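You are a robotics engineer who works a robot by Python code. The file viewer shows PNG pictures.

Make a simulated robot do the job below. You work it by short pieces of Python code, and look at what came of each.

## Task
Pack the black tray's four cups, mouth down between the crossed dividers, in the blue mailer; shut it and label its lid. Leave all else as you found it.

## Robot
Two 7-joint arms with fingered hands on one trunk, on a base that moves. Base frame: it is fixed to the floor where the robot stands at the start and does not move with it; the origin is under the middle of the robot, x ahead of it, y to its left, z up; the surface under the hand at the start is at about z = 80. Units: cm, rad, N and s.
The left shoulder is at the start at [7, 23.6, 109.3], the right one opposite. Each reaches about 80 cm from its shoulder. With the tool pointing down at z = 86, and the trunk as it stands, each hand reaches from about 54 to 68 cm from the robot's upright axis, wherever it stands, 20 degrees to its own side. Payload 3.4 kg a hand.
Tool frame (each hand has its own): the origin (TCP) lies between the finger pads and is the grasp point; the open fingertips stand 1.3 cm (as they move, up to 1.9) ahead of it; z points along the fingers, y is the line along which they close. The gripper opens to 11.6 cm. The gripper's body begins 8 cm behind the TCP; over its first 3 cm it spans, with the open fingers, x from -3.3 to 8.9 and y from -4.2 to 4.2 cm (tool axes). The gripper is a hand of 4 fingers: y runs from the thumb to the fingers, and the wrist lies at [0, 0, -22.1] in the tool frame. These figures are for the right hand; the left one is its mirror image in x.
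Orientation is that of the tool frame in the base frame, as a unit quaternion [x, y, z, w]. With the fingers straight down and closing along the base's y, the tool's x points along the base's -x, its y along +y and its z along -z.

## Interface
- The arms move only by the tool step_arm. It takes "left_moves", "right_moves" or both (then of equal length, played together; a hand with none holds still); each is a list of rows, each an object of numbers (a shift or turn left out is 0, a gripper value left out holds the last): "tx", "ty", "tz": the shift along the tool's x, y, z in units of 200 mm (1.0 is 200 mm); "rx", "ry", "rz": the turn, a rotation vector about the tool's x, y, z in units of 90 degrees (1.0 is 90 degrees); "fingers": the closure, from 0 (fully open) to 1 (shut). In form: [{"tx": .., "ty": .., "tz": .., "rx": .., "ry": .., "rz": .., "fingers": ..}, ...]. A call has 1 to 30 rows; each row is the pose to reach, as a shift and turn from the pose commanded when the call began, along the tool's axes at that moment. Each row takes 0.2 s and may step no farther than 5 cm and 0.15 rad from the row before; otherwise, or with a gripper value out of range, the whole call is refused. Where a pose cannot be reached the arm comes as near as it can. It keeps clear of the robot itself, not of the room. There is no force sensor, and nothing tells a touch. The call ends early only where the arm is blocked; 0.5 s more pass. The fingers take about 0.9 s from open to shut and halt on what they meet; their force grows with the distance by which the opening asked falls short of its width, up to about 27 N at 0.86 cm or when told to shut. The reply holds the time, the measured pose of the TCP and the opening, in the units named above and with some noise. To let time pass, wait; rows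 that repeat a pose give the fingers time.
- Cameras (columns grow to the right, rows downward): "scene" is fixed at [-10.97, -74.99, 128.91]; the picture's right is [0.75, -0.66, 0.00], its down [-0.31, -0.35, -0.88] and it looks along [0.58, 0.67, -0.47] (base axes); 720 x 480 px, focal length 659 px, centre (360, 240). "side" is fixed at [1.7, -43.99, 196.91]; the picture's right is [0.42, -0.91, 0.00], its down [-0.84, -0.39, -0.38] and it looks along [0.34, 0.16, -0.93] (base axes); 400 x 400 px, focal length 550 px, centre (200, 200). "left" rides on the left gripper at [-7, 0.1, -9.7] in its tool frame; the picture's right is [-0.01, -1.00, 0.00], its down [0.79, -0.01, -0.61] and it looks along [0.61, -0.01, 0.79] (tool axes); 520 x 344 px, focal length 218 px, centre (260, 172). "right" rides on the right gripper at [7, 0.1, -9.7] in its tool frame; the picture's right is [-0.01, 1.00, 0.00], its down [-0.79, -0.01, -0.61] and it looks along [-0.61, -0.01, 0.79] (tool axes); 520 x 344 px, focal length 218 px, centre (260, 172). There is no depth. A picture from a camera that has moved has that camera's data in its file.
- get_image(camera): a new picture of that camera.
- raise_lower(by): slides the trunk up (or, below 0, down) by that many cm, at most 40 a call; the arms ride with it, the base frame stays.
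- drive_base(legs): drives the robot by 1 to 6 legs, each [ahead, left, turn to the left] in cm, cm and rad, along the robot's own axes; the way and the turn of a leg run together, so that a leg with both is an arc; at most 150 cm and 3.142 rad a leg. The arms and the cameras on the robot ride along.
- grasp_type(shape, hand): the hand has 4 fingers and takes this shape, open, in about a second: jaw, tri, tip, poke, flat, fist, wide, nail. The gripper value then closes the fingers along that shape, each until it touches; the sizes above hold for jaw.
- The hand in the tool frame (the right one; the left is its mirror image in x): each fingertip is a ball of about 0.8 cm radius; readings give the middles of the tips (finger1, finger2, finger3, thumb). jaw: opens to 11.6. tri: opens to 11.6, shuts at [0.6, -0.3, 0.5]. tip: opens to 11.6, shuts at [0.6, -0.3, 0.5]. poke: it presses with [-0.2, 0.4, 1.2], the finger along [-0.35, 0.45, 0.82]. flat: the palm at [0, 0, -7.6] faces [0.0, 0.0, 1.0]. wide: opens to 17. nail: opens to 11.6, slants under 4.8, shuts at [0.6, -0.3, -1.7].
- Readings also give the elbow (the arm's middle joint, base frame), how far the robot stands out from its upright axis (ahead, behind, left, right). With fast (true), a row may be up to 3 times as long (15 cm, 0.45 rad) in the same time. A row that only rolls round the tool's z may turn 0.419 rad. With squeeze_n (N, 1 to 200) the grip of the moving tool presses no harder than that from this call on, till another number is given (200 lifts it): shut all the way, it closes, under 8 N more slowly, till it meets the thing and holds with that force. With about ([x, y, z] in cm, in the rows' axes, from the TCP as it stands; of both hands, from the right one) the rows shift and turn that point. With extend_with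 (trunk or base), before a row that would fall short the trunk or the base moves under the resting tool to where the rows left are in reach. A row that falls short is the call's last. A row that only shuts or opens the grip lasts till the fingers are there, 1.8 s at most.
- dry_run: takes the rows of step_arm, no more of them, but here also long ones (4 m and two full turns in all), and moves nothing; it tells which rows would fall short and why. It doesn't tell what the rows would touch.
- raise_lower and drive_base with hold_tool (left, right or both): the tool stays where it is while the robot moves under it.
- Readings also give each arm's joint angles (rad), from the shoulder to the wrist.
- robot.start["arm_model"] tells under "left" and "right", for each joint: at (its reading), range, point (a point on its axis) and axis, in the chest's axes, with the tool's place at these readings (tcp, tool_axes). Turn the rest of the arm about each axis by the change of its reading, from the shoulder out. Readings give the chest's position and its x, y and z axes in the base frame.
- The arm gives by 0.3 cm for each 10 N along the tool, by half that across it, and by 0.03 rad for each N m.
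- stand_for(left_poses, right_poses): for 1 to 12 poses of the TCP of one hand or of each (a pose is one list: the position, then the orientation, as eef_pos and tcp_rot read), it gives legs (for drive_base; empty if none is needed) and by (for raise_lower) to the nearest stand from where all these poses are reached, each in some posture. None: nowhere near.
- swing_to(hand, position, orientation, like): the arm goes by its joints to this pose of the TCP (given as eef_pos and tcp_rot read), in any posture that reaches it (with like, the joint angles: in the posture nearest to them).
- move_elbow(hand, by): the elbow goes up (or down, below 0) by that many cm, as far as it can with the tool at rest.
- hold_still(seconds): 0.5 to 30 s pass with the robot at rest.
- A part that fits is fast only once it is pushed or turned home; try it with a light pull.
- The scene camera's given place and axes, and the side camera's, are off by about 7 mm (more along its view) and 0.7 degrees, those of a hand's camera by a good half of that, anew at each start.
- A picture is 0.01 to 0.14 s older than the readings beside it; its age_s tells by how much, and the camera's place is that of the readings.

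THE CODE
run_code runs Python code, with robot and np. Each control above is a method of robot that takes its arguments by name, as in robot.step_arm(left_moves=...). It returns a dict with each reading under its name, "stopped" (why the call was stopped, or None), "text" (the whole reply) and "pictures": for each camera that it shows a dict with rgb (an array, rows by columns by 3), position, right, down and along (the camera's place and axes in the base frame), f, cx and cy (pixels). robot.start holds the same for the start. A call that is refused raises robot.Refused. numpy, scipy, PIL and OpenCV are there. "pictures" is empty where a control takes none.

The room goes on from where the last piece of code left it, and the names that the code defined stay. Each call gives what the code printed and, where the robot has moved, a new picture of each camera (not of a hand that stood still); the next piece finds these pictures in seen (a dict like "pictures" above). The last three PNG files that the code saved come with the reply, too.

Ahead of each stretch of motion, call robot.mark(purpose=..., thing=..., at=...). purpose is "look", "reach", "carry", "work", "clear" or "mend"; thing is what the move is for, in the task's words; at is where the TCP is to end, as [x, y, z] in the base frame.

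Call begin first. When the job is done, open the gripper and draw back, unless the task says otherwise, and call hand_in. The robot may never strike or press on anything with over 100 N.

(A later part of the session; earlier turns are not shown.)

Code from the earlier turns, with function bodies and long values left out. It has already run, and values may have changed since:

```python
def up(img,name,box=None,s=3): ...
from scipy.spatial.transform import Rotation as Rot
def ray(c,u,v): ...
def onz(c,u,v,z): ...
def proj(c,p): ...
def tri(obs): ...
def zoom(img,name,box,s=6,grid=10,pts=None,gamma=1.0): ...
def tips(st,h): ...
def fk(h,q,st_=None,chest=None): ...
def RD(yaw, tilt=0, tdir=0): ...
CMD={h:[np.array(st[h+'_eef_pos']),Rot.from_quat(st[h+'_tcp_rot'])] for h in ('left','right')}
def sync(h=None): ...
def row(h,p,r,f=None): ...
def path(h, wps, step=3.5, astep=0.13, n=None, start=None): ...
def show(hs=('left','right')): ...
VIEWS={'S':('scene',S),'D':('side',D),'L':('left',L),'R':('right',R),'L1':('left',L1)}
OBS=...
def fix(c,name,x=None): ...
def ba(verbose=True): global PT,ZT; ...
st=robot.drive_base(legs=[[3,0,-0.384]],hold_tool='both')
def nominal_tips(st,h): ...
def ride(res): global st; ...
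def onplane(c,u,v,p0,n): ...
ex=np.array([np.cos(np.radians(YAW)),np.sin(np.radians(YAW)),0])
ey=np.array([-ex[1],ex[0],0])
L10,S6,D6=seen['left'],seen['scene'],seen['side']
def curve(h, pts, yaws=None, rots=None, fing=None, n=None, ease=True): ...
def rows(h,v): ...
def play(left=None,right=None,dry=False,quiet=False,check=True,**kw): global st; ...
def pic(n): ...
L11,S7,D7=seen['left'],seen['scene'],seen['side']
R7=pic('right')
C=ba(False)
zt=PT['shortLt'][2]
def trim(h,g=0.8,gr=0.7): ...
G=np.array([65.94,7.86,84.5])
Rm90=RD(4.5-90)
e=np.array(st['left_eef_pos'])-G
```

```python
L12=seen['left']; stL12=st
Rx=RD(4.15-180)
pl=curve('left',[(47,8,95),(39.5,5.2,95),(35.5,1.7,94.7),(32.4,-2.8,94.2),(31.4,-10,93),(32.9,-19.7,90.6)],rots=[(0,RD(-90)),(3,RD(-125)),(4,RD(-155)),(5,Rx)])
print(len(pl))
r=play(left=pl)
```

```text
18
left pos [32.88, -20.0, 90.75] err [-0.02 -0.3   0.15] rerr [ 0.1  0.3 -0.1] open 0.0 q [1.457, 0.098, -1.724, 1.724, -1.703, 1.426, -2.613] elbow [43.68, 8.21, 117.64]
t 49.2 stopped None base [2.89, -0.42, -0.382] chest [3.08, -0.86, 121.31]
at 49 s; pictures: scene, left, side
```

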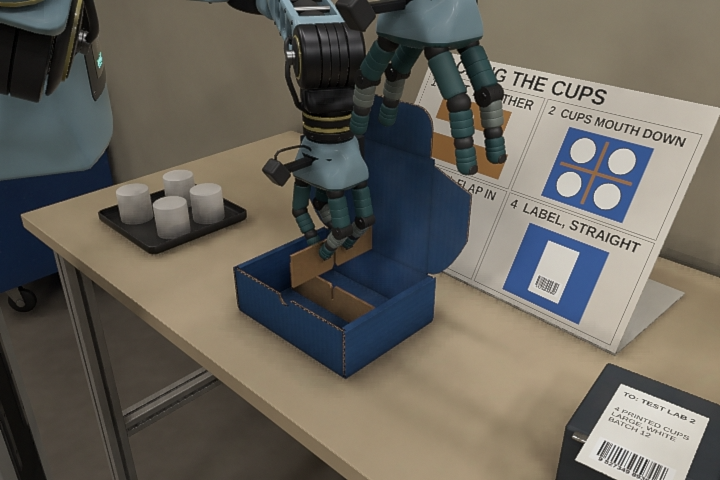

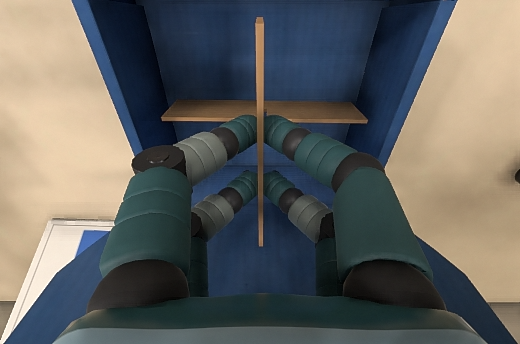

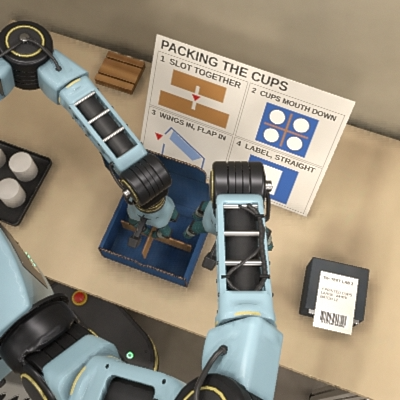

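```python
L13,S8=seen['left'],seen['scene']; R8=pic('right'); stL13=st
zoom(L13,'a.png',(150,0,380,260),s=5,gamma=0.7)
zoom(S8,'b.png',(280,215,390,320),s=12,gamma=0.6,grid=5)
zoom(R8,'c.png',(305,30,455,150),s=9,gamma=0.6,grid=10)
```

```text
at 49 s; pictures: a.png, b.png, c.png
```

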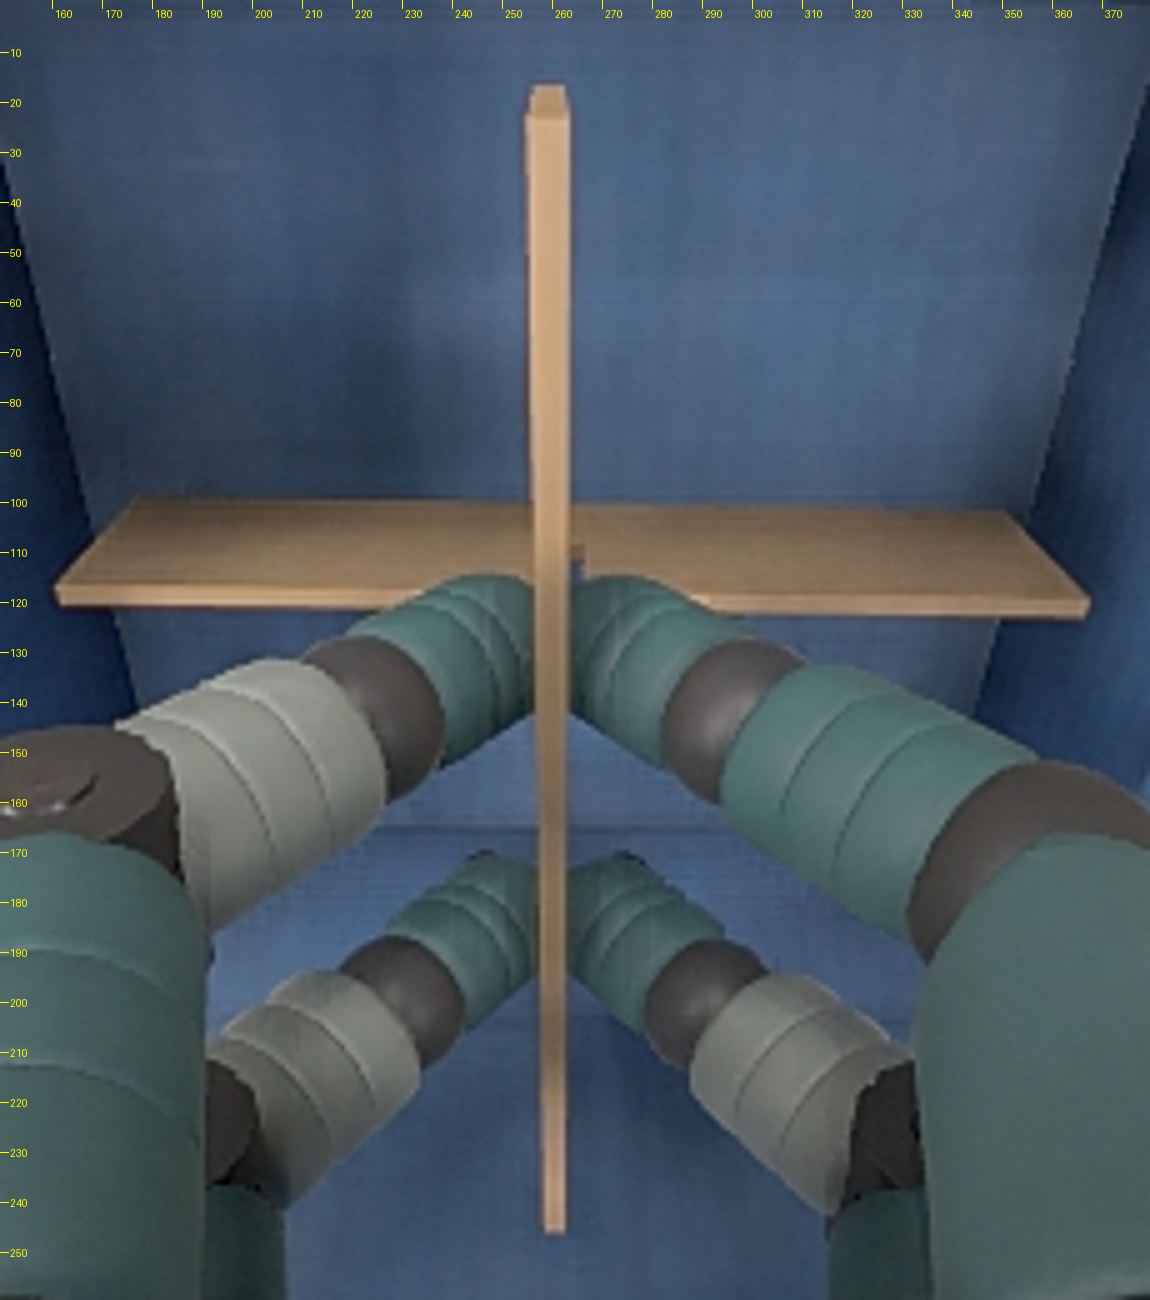

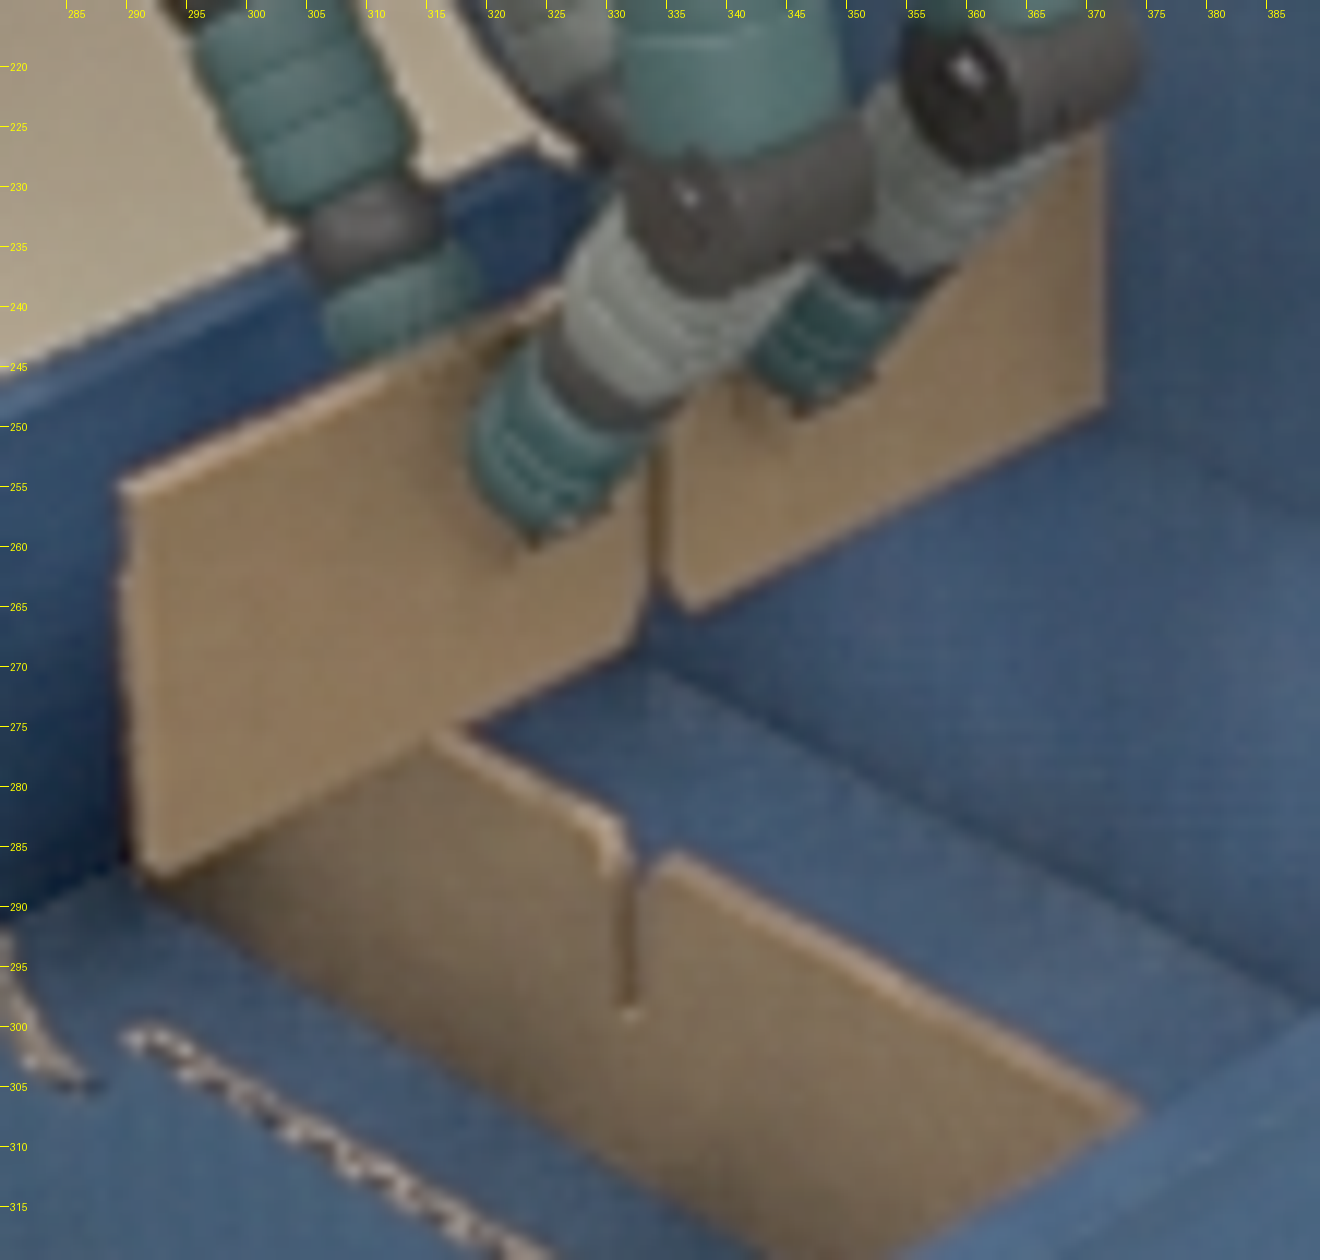

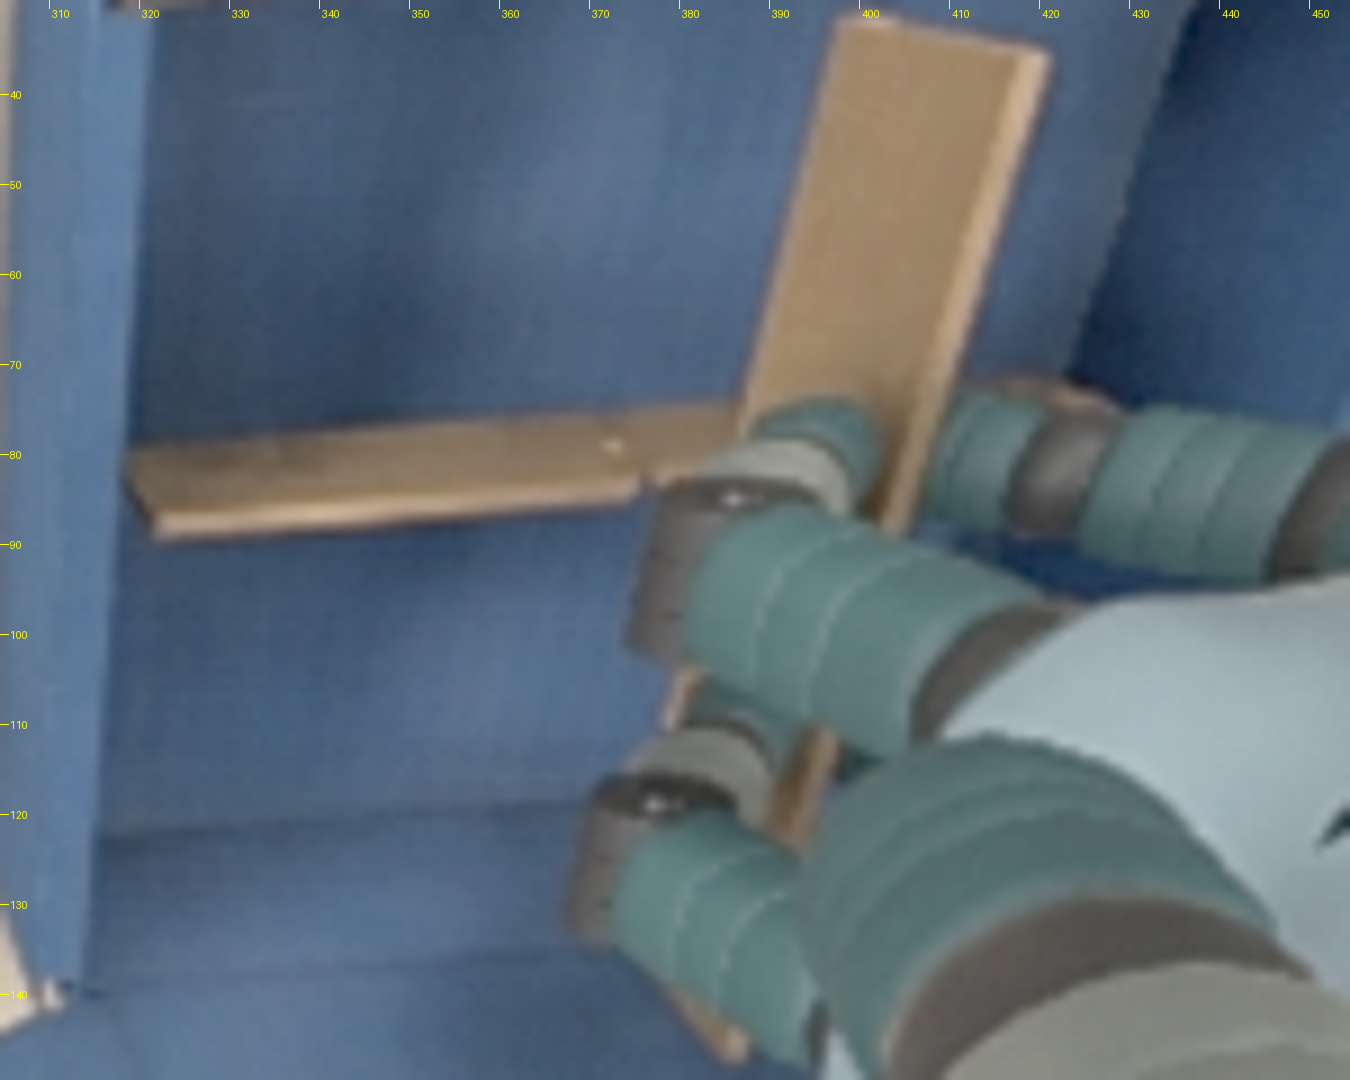

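```python
cL=fix(L13,'left');cS=fix(S8,'scene');cR=fix(R8,'right')
a=onz(cL,161.6,118.8,84.44);b=onz(cL,367.8,121.8,84.44);print('long ends',a.round(2),b.round(2),((a+b)/2).round(2),np.degrees(np.arctan2(a[0]-b[0],b[1]-a[1])))
print(tri([(cL,259.7,23),(cS,290.6,255.3),(cR,420,36)]),tri([(cL,259.7,17),(cS,292,287.7),(cR,399.5,31.5)]))
print(tri([(cL,260.9,246.7),(cR,387,147.3)]))
for z in (91.4,91.55):
    a=onz(cL,259.7,23,z);b=onz(cL,260.9,246.7,z);print('short ends',a.round(2),b.round(2),((a+b)/2).round(2),np.linalg.norm(a-b).round(2),np.degrees(np.arctan2(b[1]-a[1],b[0]-a[0])))
m=(a+b)/2
print('short slot mouth (front face)',onplane(cS,334.8,267.3,m-0.16*ey,ey).round(2),'slot line',onplane(cS,334.6,255,m-0.16*ey,ey).round(2))
print('bottom corners',onplane(cS,293.2,288,m-0.16*ey,ey).round(2),onplane(cS,371.7,248.7,m-0.16*ey,ey).round(2))
print('long slot line',onplane(cS,331.8,294,PT['slot']-0.16*ex,ex).round(2))
```

```text
long ends [ 33.49 -27.89  84.44] [ 32.4  -11.4   84.44] [ 32.94 -19.65  84.44] 3.770823419954377
(array([ 26.31, -20.62,  91.63]), [array([-0.9,  2. ]), array([0.7, 0.5]), array([ 1.6, -1.2])]) (array([ 26.23, -20.62,  87.34]), [array([-0.2,  1.2]), array([0.8, 0.2]), array([ 1.1, -1.1])])
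(array([ 39.83, -19.42,  91.34]), [array([-0., -0.]), array([0., 0.])])
short ends [ 26.26 -20.6   91.4 ] [ 39.75 -19.43  91.4 ] [ 33.   -20.01  91.4 ] 13.54 4.9427114099196015
short ends [ 26.25 -20.6   91.55] [ 39.53 -19.45  91.55] [ 32.89 -20.02  91.55] 13.32 4.942711409919604
short slot mouth (front face) [ 32.94 -20.18  87.28] slot line [ 32.97 -20.18  89.01]
bottom corners [ 26.24 -20.7   87.37] [ 39.55 -19.66  87.22]
long slot line [ 32.82 -19.58  83.14]
at 49 s; pictures: none, as the robot has not moved
```

```python
p0=CMD['left'][0].copy(); Rx2=Rot.from_euler('z',-0.9,degrees=True)*CMD['left'][1]
P1=p0+[0.02,0.35,-2.5]
r=play(left=path('left',[(P1,Rx2,None,0.9)]))
L14,S9=pic('left'),pic('scene')
zoom(L14,'a.png',(130,60,400,200),s=5,gamma=0.7)
zoom(S9,'b.png',(280,235,390,320),s=12,gamma=0.6,grid=5)
```

```text
left pos [32.82, -19.69, 88.24] err [-0.1  -0.34  0.14] rerr [0.2 0.2 0.1] open 0.0 q [1.422, 0.098, -1.77, 1.714, -1.749, 1.384, -2.623] elbow [43.47, 8.59, 116.72]
t 51.0 stopped None base [2.89, -0.42, -0.382] chest [3.08, -0.88, 121.31]
at 51 s; pictures: scene, left, side, a.png, b.png
```

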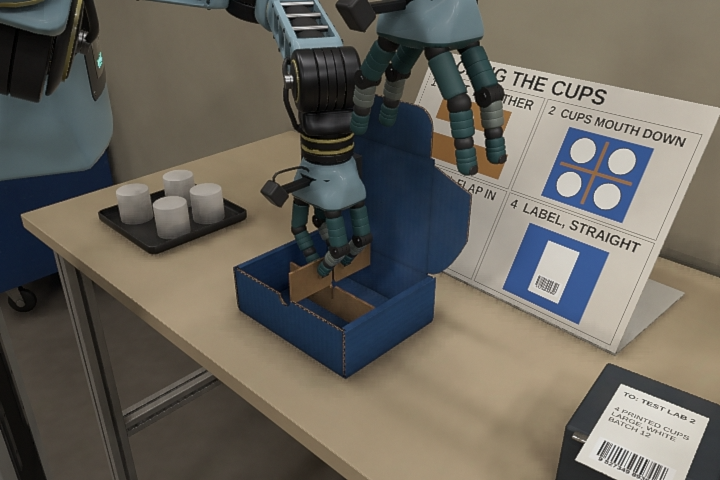

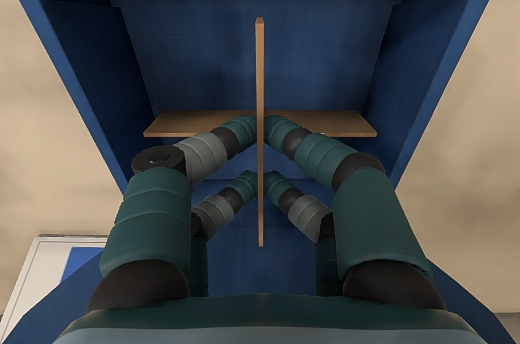

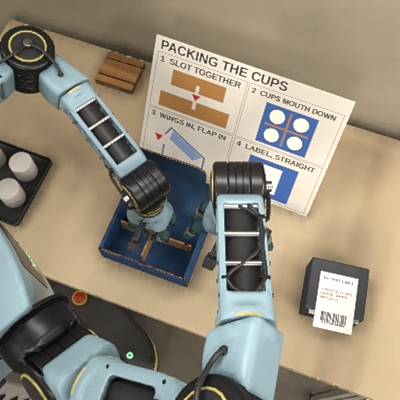

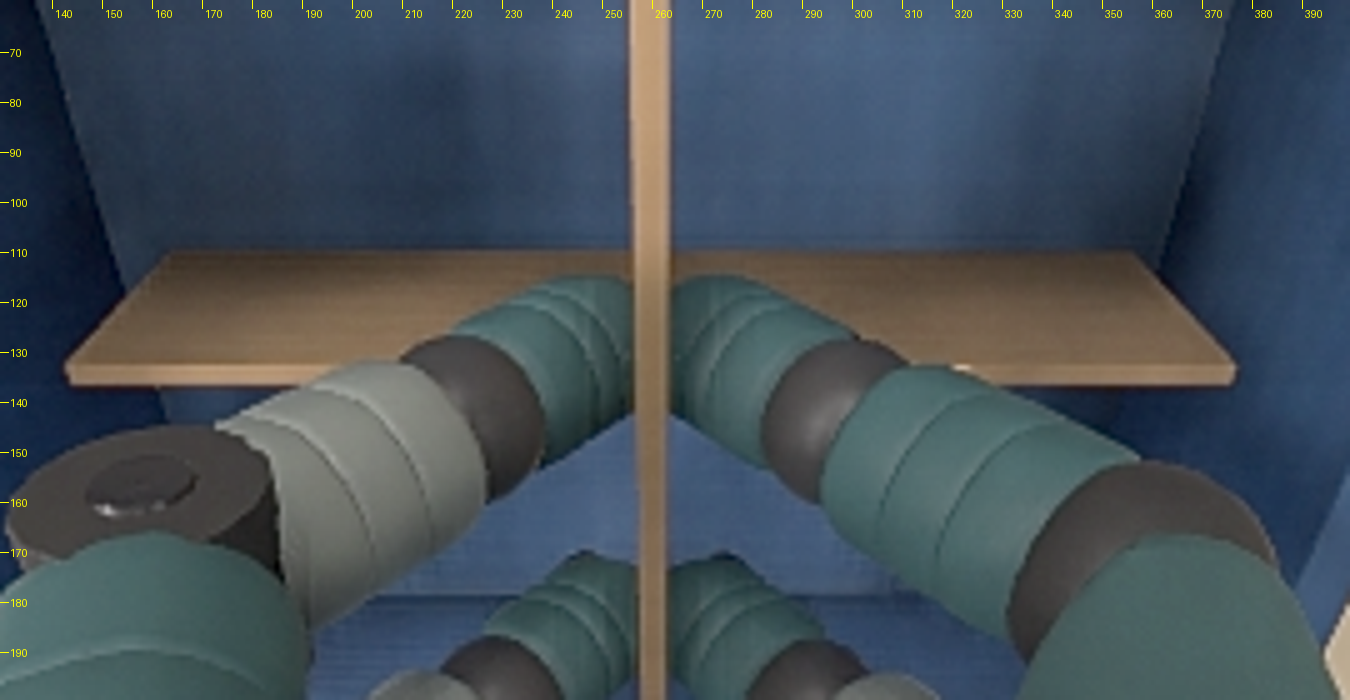

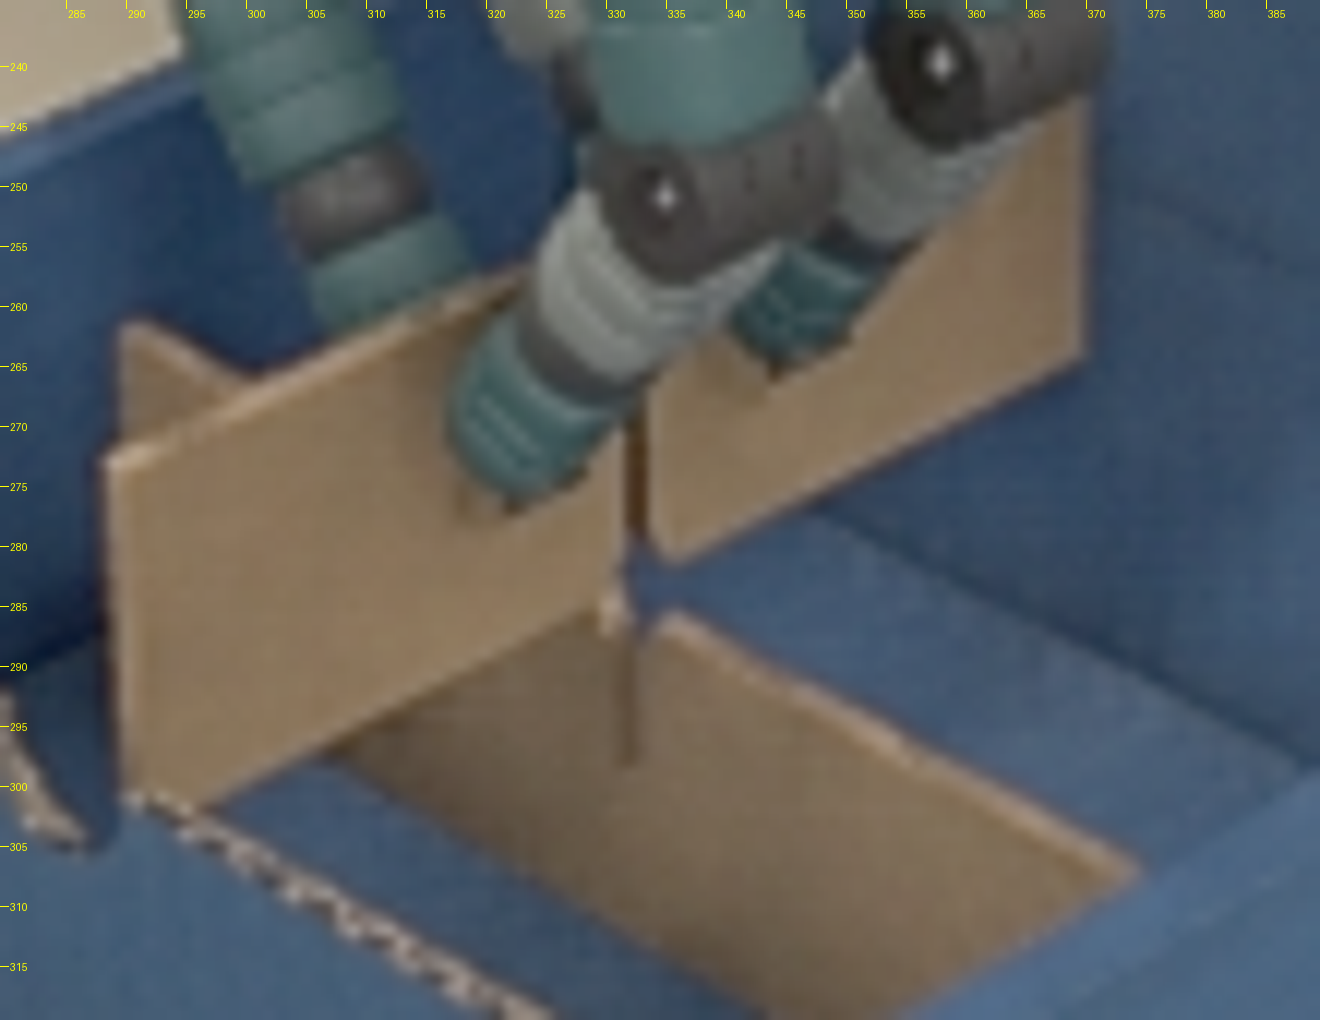

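```python
robot.mark(purpose="work",thing="slot the dividers together",at=[32.92,-19.69,83.7])
P2=P1+[0.08,0,-1.9]
r=play(left=path('left',[(P1+[0.08,0,-0.3],None,None,0.4),(P2,None,None,0.33)]))
L15,S10=pic('left'),pic('scene')
zoom(L15,'a.png',(110,0,410,260),s=4,gamma=0.7)
zoom(S10,'b.png',(280,235,390,320),s=10,gamma=0.6,grid=5)
```

```text
left pos [32.99, -19.52, 86.21] err [-0.01 -0.17  0.01] rerr [ 0.2  0.2 -0. ] open 0.0 q [1.391, 0.093, -1.803, 1.688, -1.78, 1.351, -2.632] elbow [43.17, 8.57, 115.64]
t 52.6 stopped None base [2.89, -0.42, -0.382] chest [3.08, -0.88, 121.31]
at 53 s; pictures: scene, left, side, a.png, b.png
```

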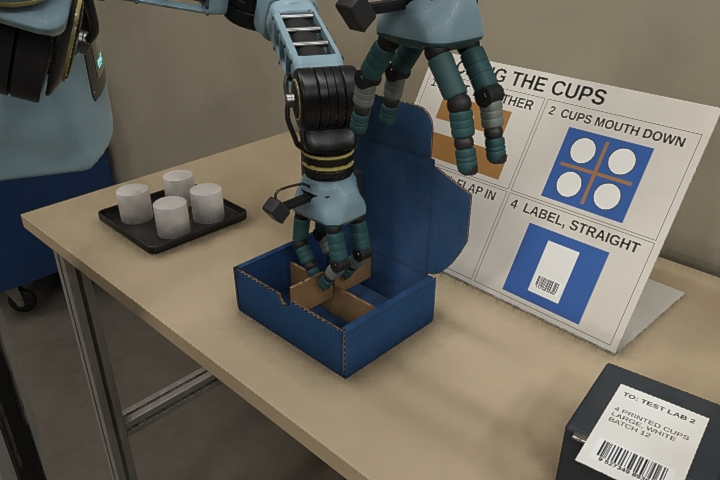

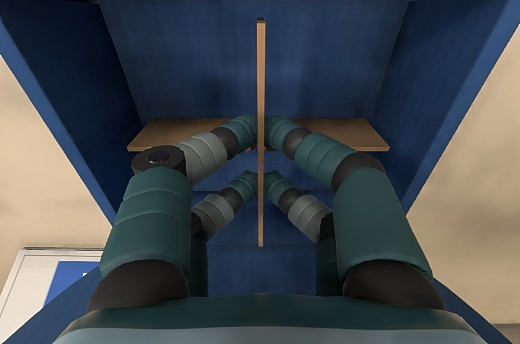

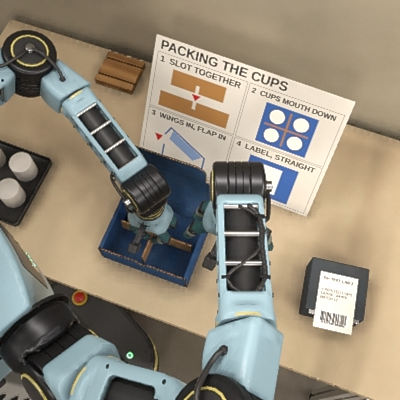

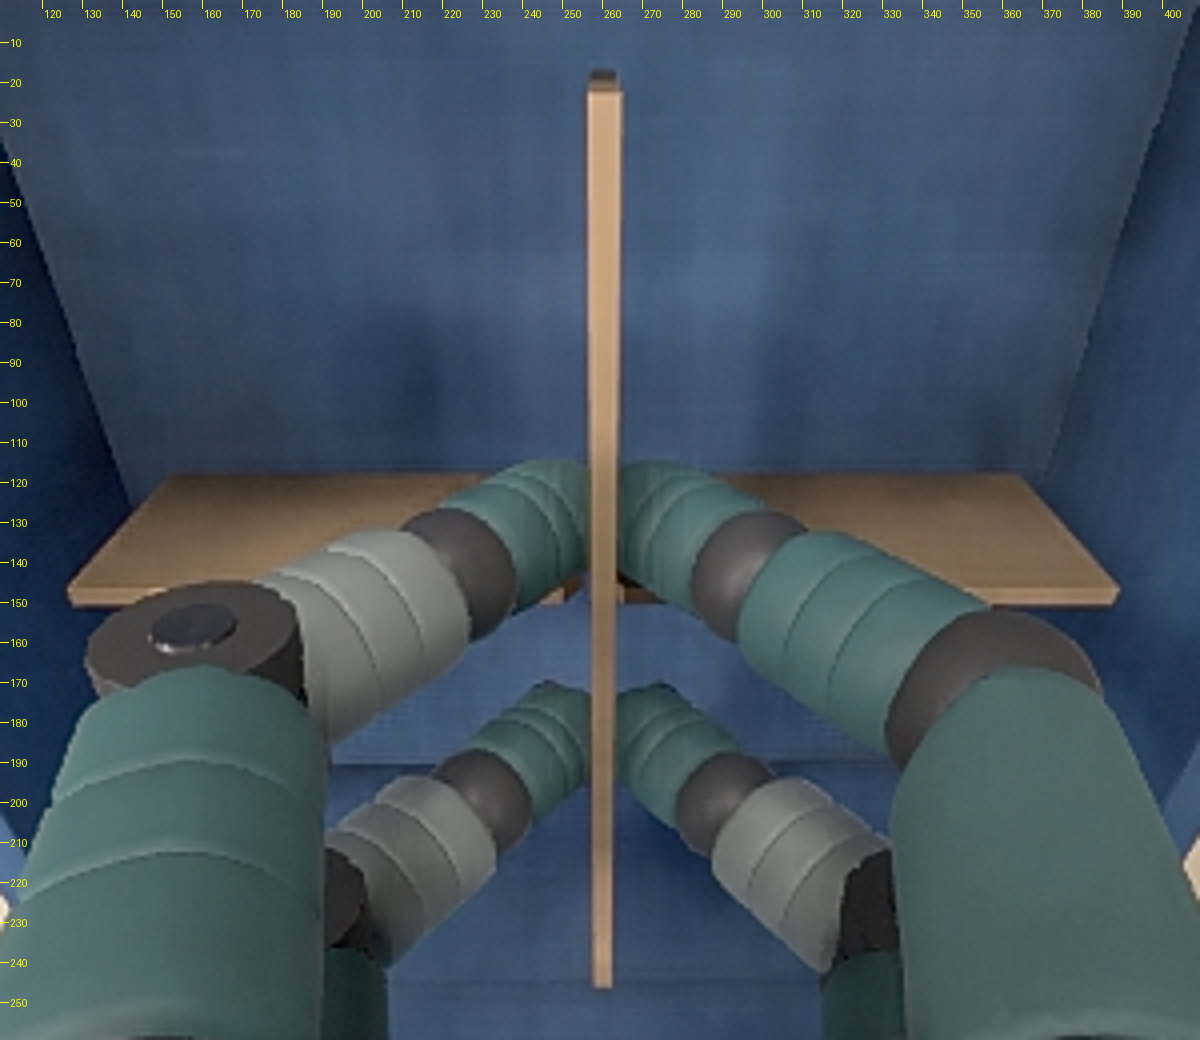

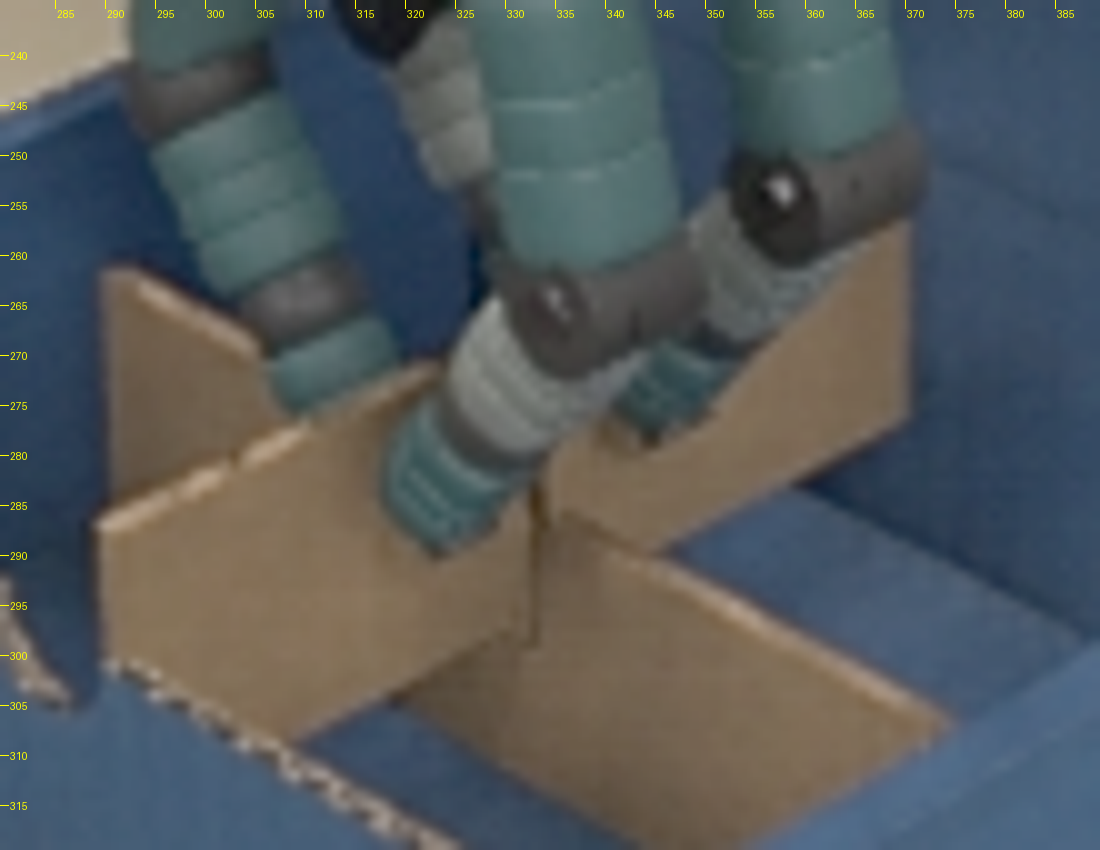

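```python
P3=P2+[0,-0.12,-2.62]
r=play(left=path('left',[(P2+[0,-0.12,-0.4],None,None,0.5),(P3,None,None,0.45)]))
L16,S11=pic('left'),pic('scene')
zoom(L16,'a.png',(80,0,440,260),s=3.5,gamma=0.7)
zoom(S11,'b.png',(280,235,390,330),s=10,gamma=0.6,grid=5)
print(st['left_fingertips'])
```

```text
left pos [32.94, -19.5, 83.69] err [-0.06 -0.03  0.11] rerr [ 0.2  0.1 -0. ] open 0.0 q [1.351, 0.073, -1.841, 1.641, -1.817, 1.309, -2.641] elbow [42.77, 7.94, 114.65]
t 54.1 stopped None base [2.89, -0.42, -0.382] chest [3.07, -0.87, 121.31]
[[-1.95, 0.82, 0.37], [1.94, 0.69, 0.4], [1.88, -0.57, 0.39], [-1.9, -0.55, 0.37]]
at 54 s; pictures: scene, left, side, a.png, b.png
```

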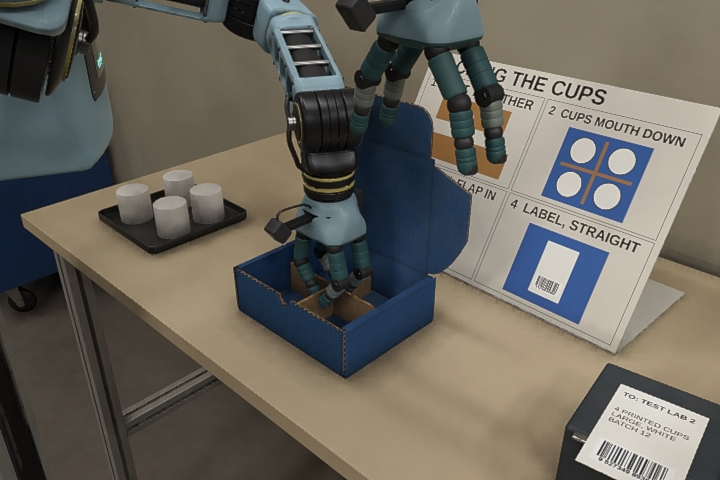

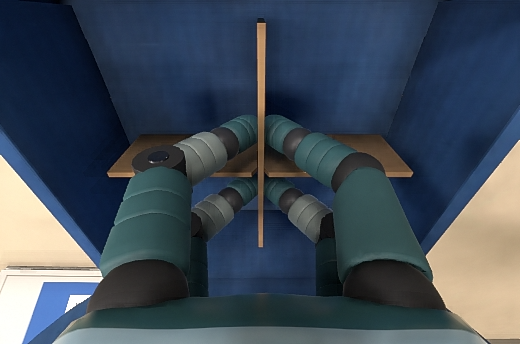

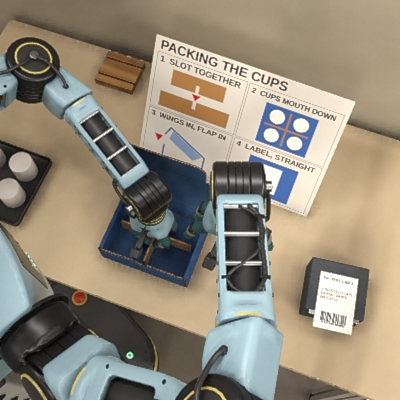

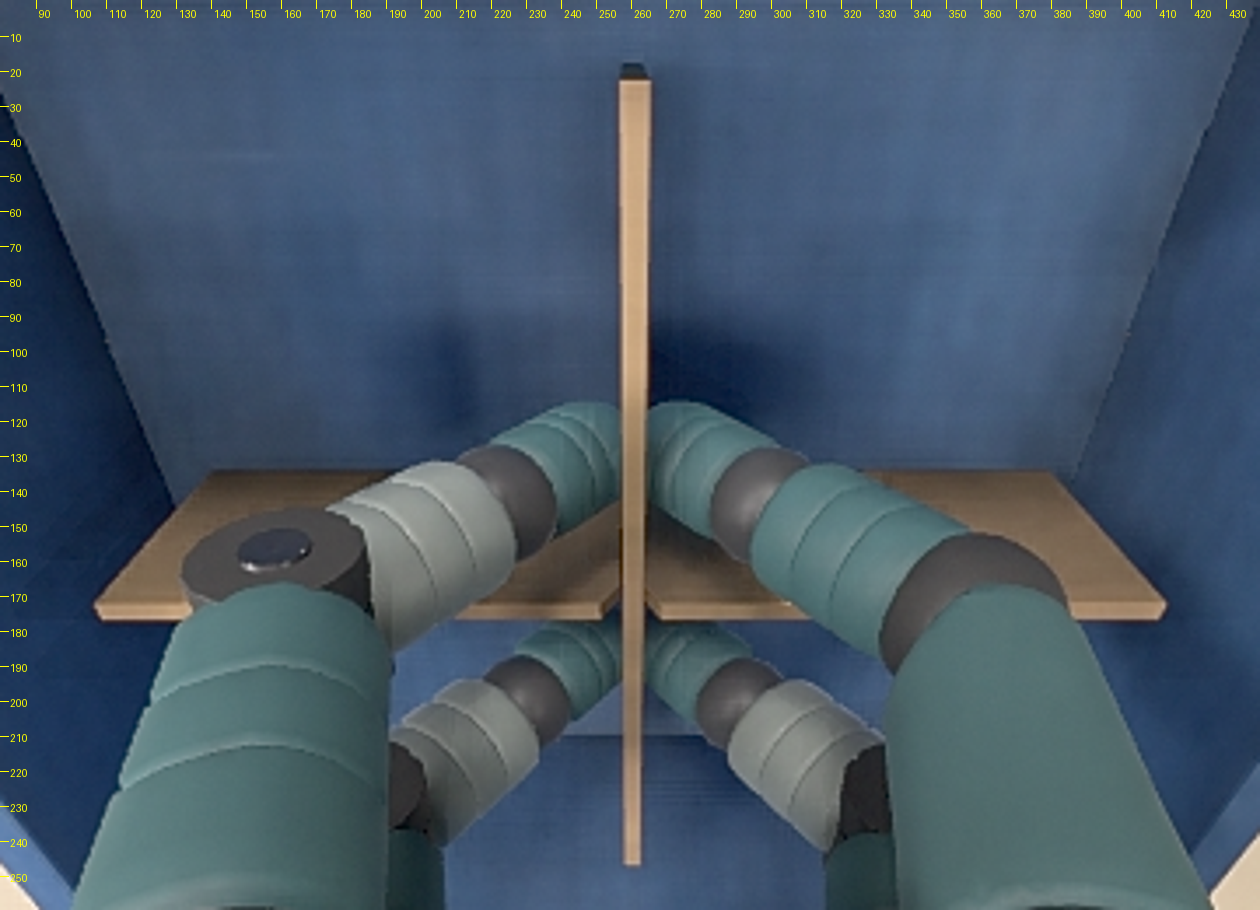

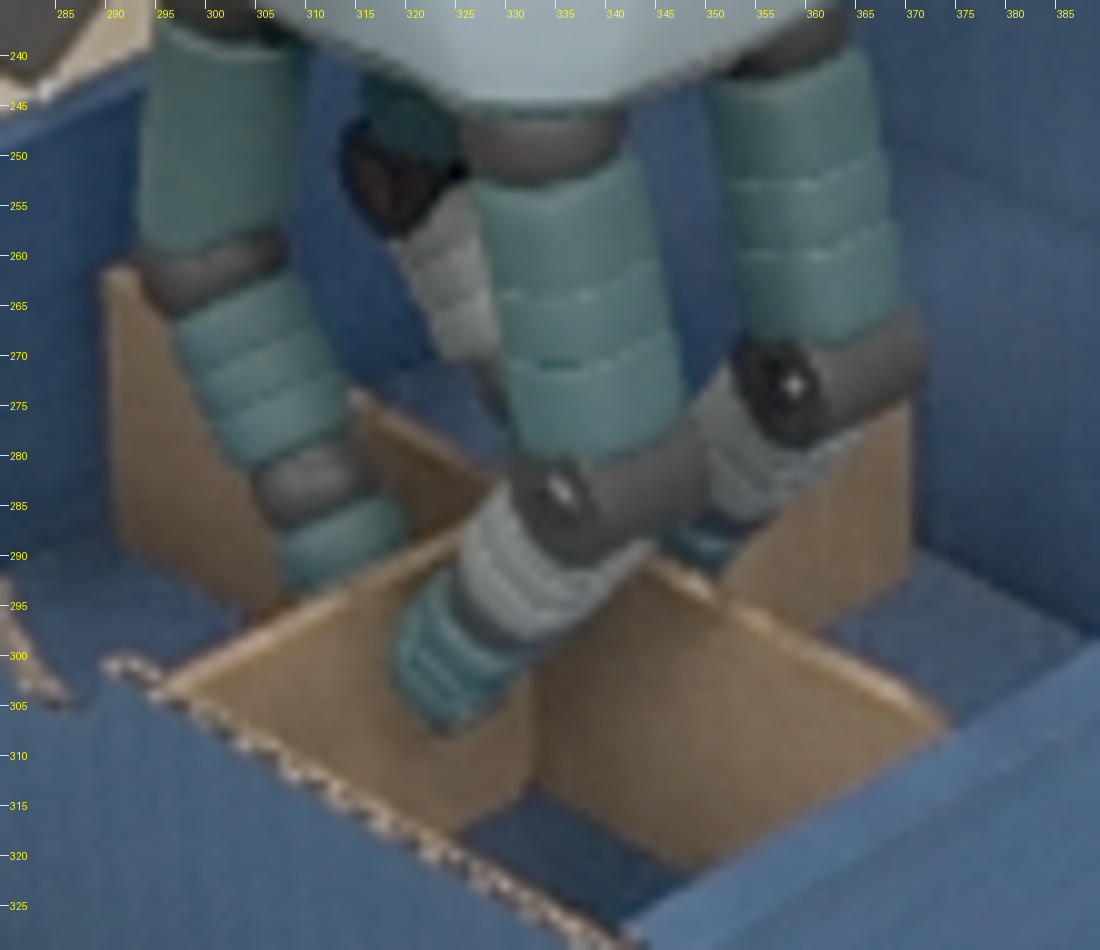

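```python
c=fix(L16,'left')
BC=(PT['FLb']+PT['FRb']+PT['BRb']+PT['BLb'])/4
def loc(p): q=np.array(p)-BC; return np.array([q@ex,q@ey,p[2]]).round(2)
def glo(a,b,z): p=BC+a*ex+b*ey; p[2]=z; return p
print('BC',BC)
for n,uv,z in [('floor R',(80.5,27.5),80.25),('floor R',(130,145),80.25),('floor L',(437,3),80.25),('floor L',(387,137),80.25),('floor back',(250,210.3),80.25),('long R',(107.7,175),84.44),('long L',(412.8,175),84.44),('short near',(261.6,23),84.47),('short far',(260.7,247.2),84.47)]:
    print(n,loc(onz(c,*uv,z)))
for n in ['FRb','FLb','BRb','BLb','FLt','FRt','BRt','BLt','BLib','RwA','RwB','LwA','LwB','lidTL','flapTL']: print(n,loc(PT[n]))
c=fix(L10,'left')
for uv in [(163,20),(183,112),(372,3),(343,125)]: print('L10 floor',loc(onz(c,*uv,80.25)))
zoom(L13,'a.png',(0,0,520,344),s=2.6,gamma=0.6,grid=20)
```

```text
BC [ 32.9247168  -19.92085     80.13195063]
floor R [-6.22 -9.02 80.25]
floor R [ 0.76 -9.04 80.25]
floor L [-7.06  8.93 80.25]
floor L [ 0.27  9.01 80.25]
floor back [ 7.56 -0.75 80.25]
long R [ 0.2  -8.04 84.44]
long L [ 0.33  8.49 84.44]
short near [-6.54  0.34 84.47]
short far [ 6.88  0.21 84.47]
FRb [-7.77 -9.87 80.12]
FLb [-7.69  9.99 80.09]
BRb [ 7.77 -9.96 80.19]
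BLb [ 7.69  9.84 80.13]
FLt [-7.83 10.03 86.43]
FRt [ -7.88 -10.1   86.65]
BRt [  7.59 -10.04  86.51]
BLt [ 7.62  9.9  86.44]
BLib [ 7.4   9.22 80.19]
RwA [  7.72 -14.04  92.94]
RwB [  7.59 -14.13  98.9 ]
LwA [ 7.7  14.12 92.96]
LwB [ 7.67 14.07 98.89]
lidTL [  7.49   8.74 101.38]
flapTL [  7.53   8.02 106.  ]
L10 floor [-7.77  6.29 80.25]
L10 floor [-7.7  -0.91 80.25]
L10 floor [ 7.65  7.5  80.25]
L10 floor [ 7.86 -2.01 80.25]
at 54 s; pictures: a.png
```

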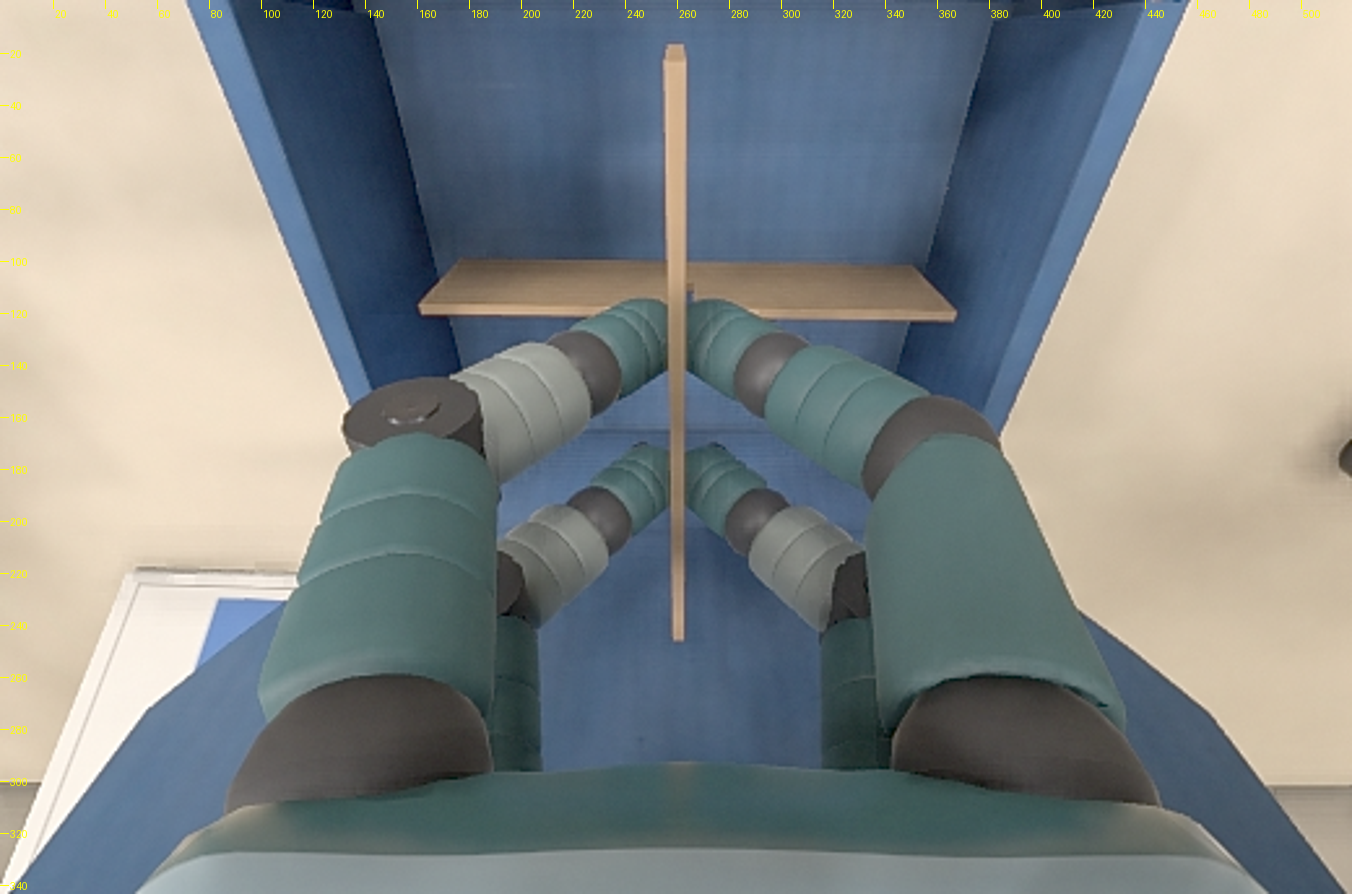

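```python
P4=P3+0.12*ex-0.23*ey+[0,0,-0.05]
r=play(left=path('left',[(P4,None,None,0.15)]),quiet=True)
robot.mark(purpose="clear",thing="crossed dividers",at=[32,-19,92])
r=play(left=path('left',[(None,None,0.9,1,2),(None,None,0.8,1,1),(P4+[0,0,2.4],None,0.72,1.2),(P4+[-1,0.5,8],None,0.55,2.8)]))
zoom(S7,'a.png',(90,155,255,260),s=8,gamma=0.9,grid=10)
zoom(L11,'b.png',(420,130,520,280),s=7,gamma=0.9,grid=10)
```

```text
left pos [32.02, -19.27, 91.54] err [-0.12 -0.08  0.01] rerr [ 0.1  0.1 -0. ] open 5.21 q [1.475, 0.113, -1.723, 1.784, -1.7, 1.433, -2.583] elbow [43.71, 8.55, 118.08]
t 57.9 stopped None base [2.88, -0.42, -0.382] chest [3.15, -0.81, 121.31]
at 58 s; pictures: scene, left, side, a.png, b.png
```

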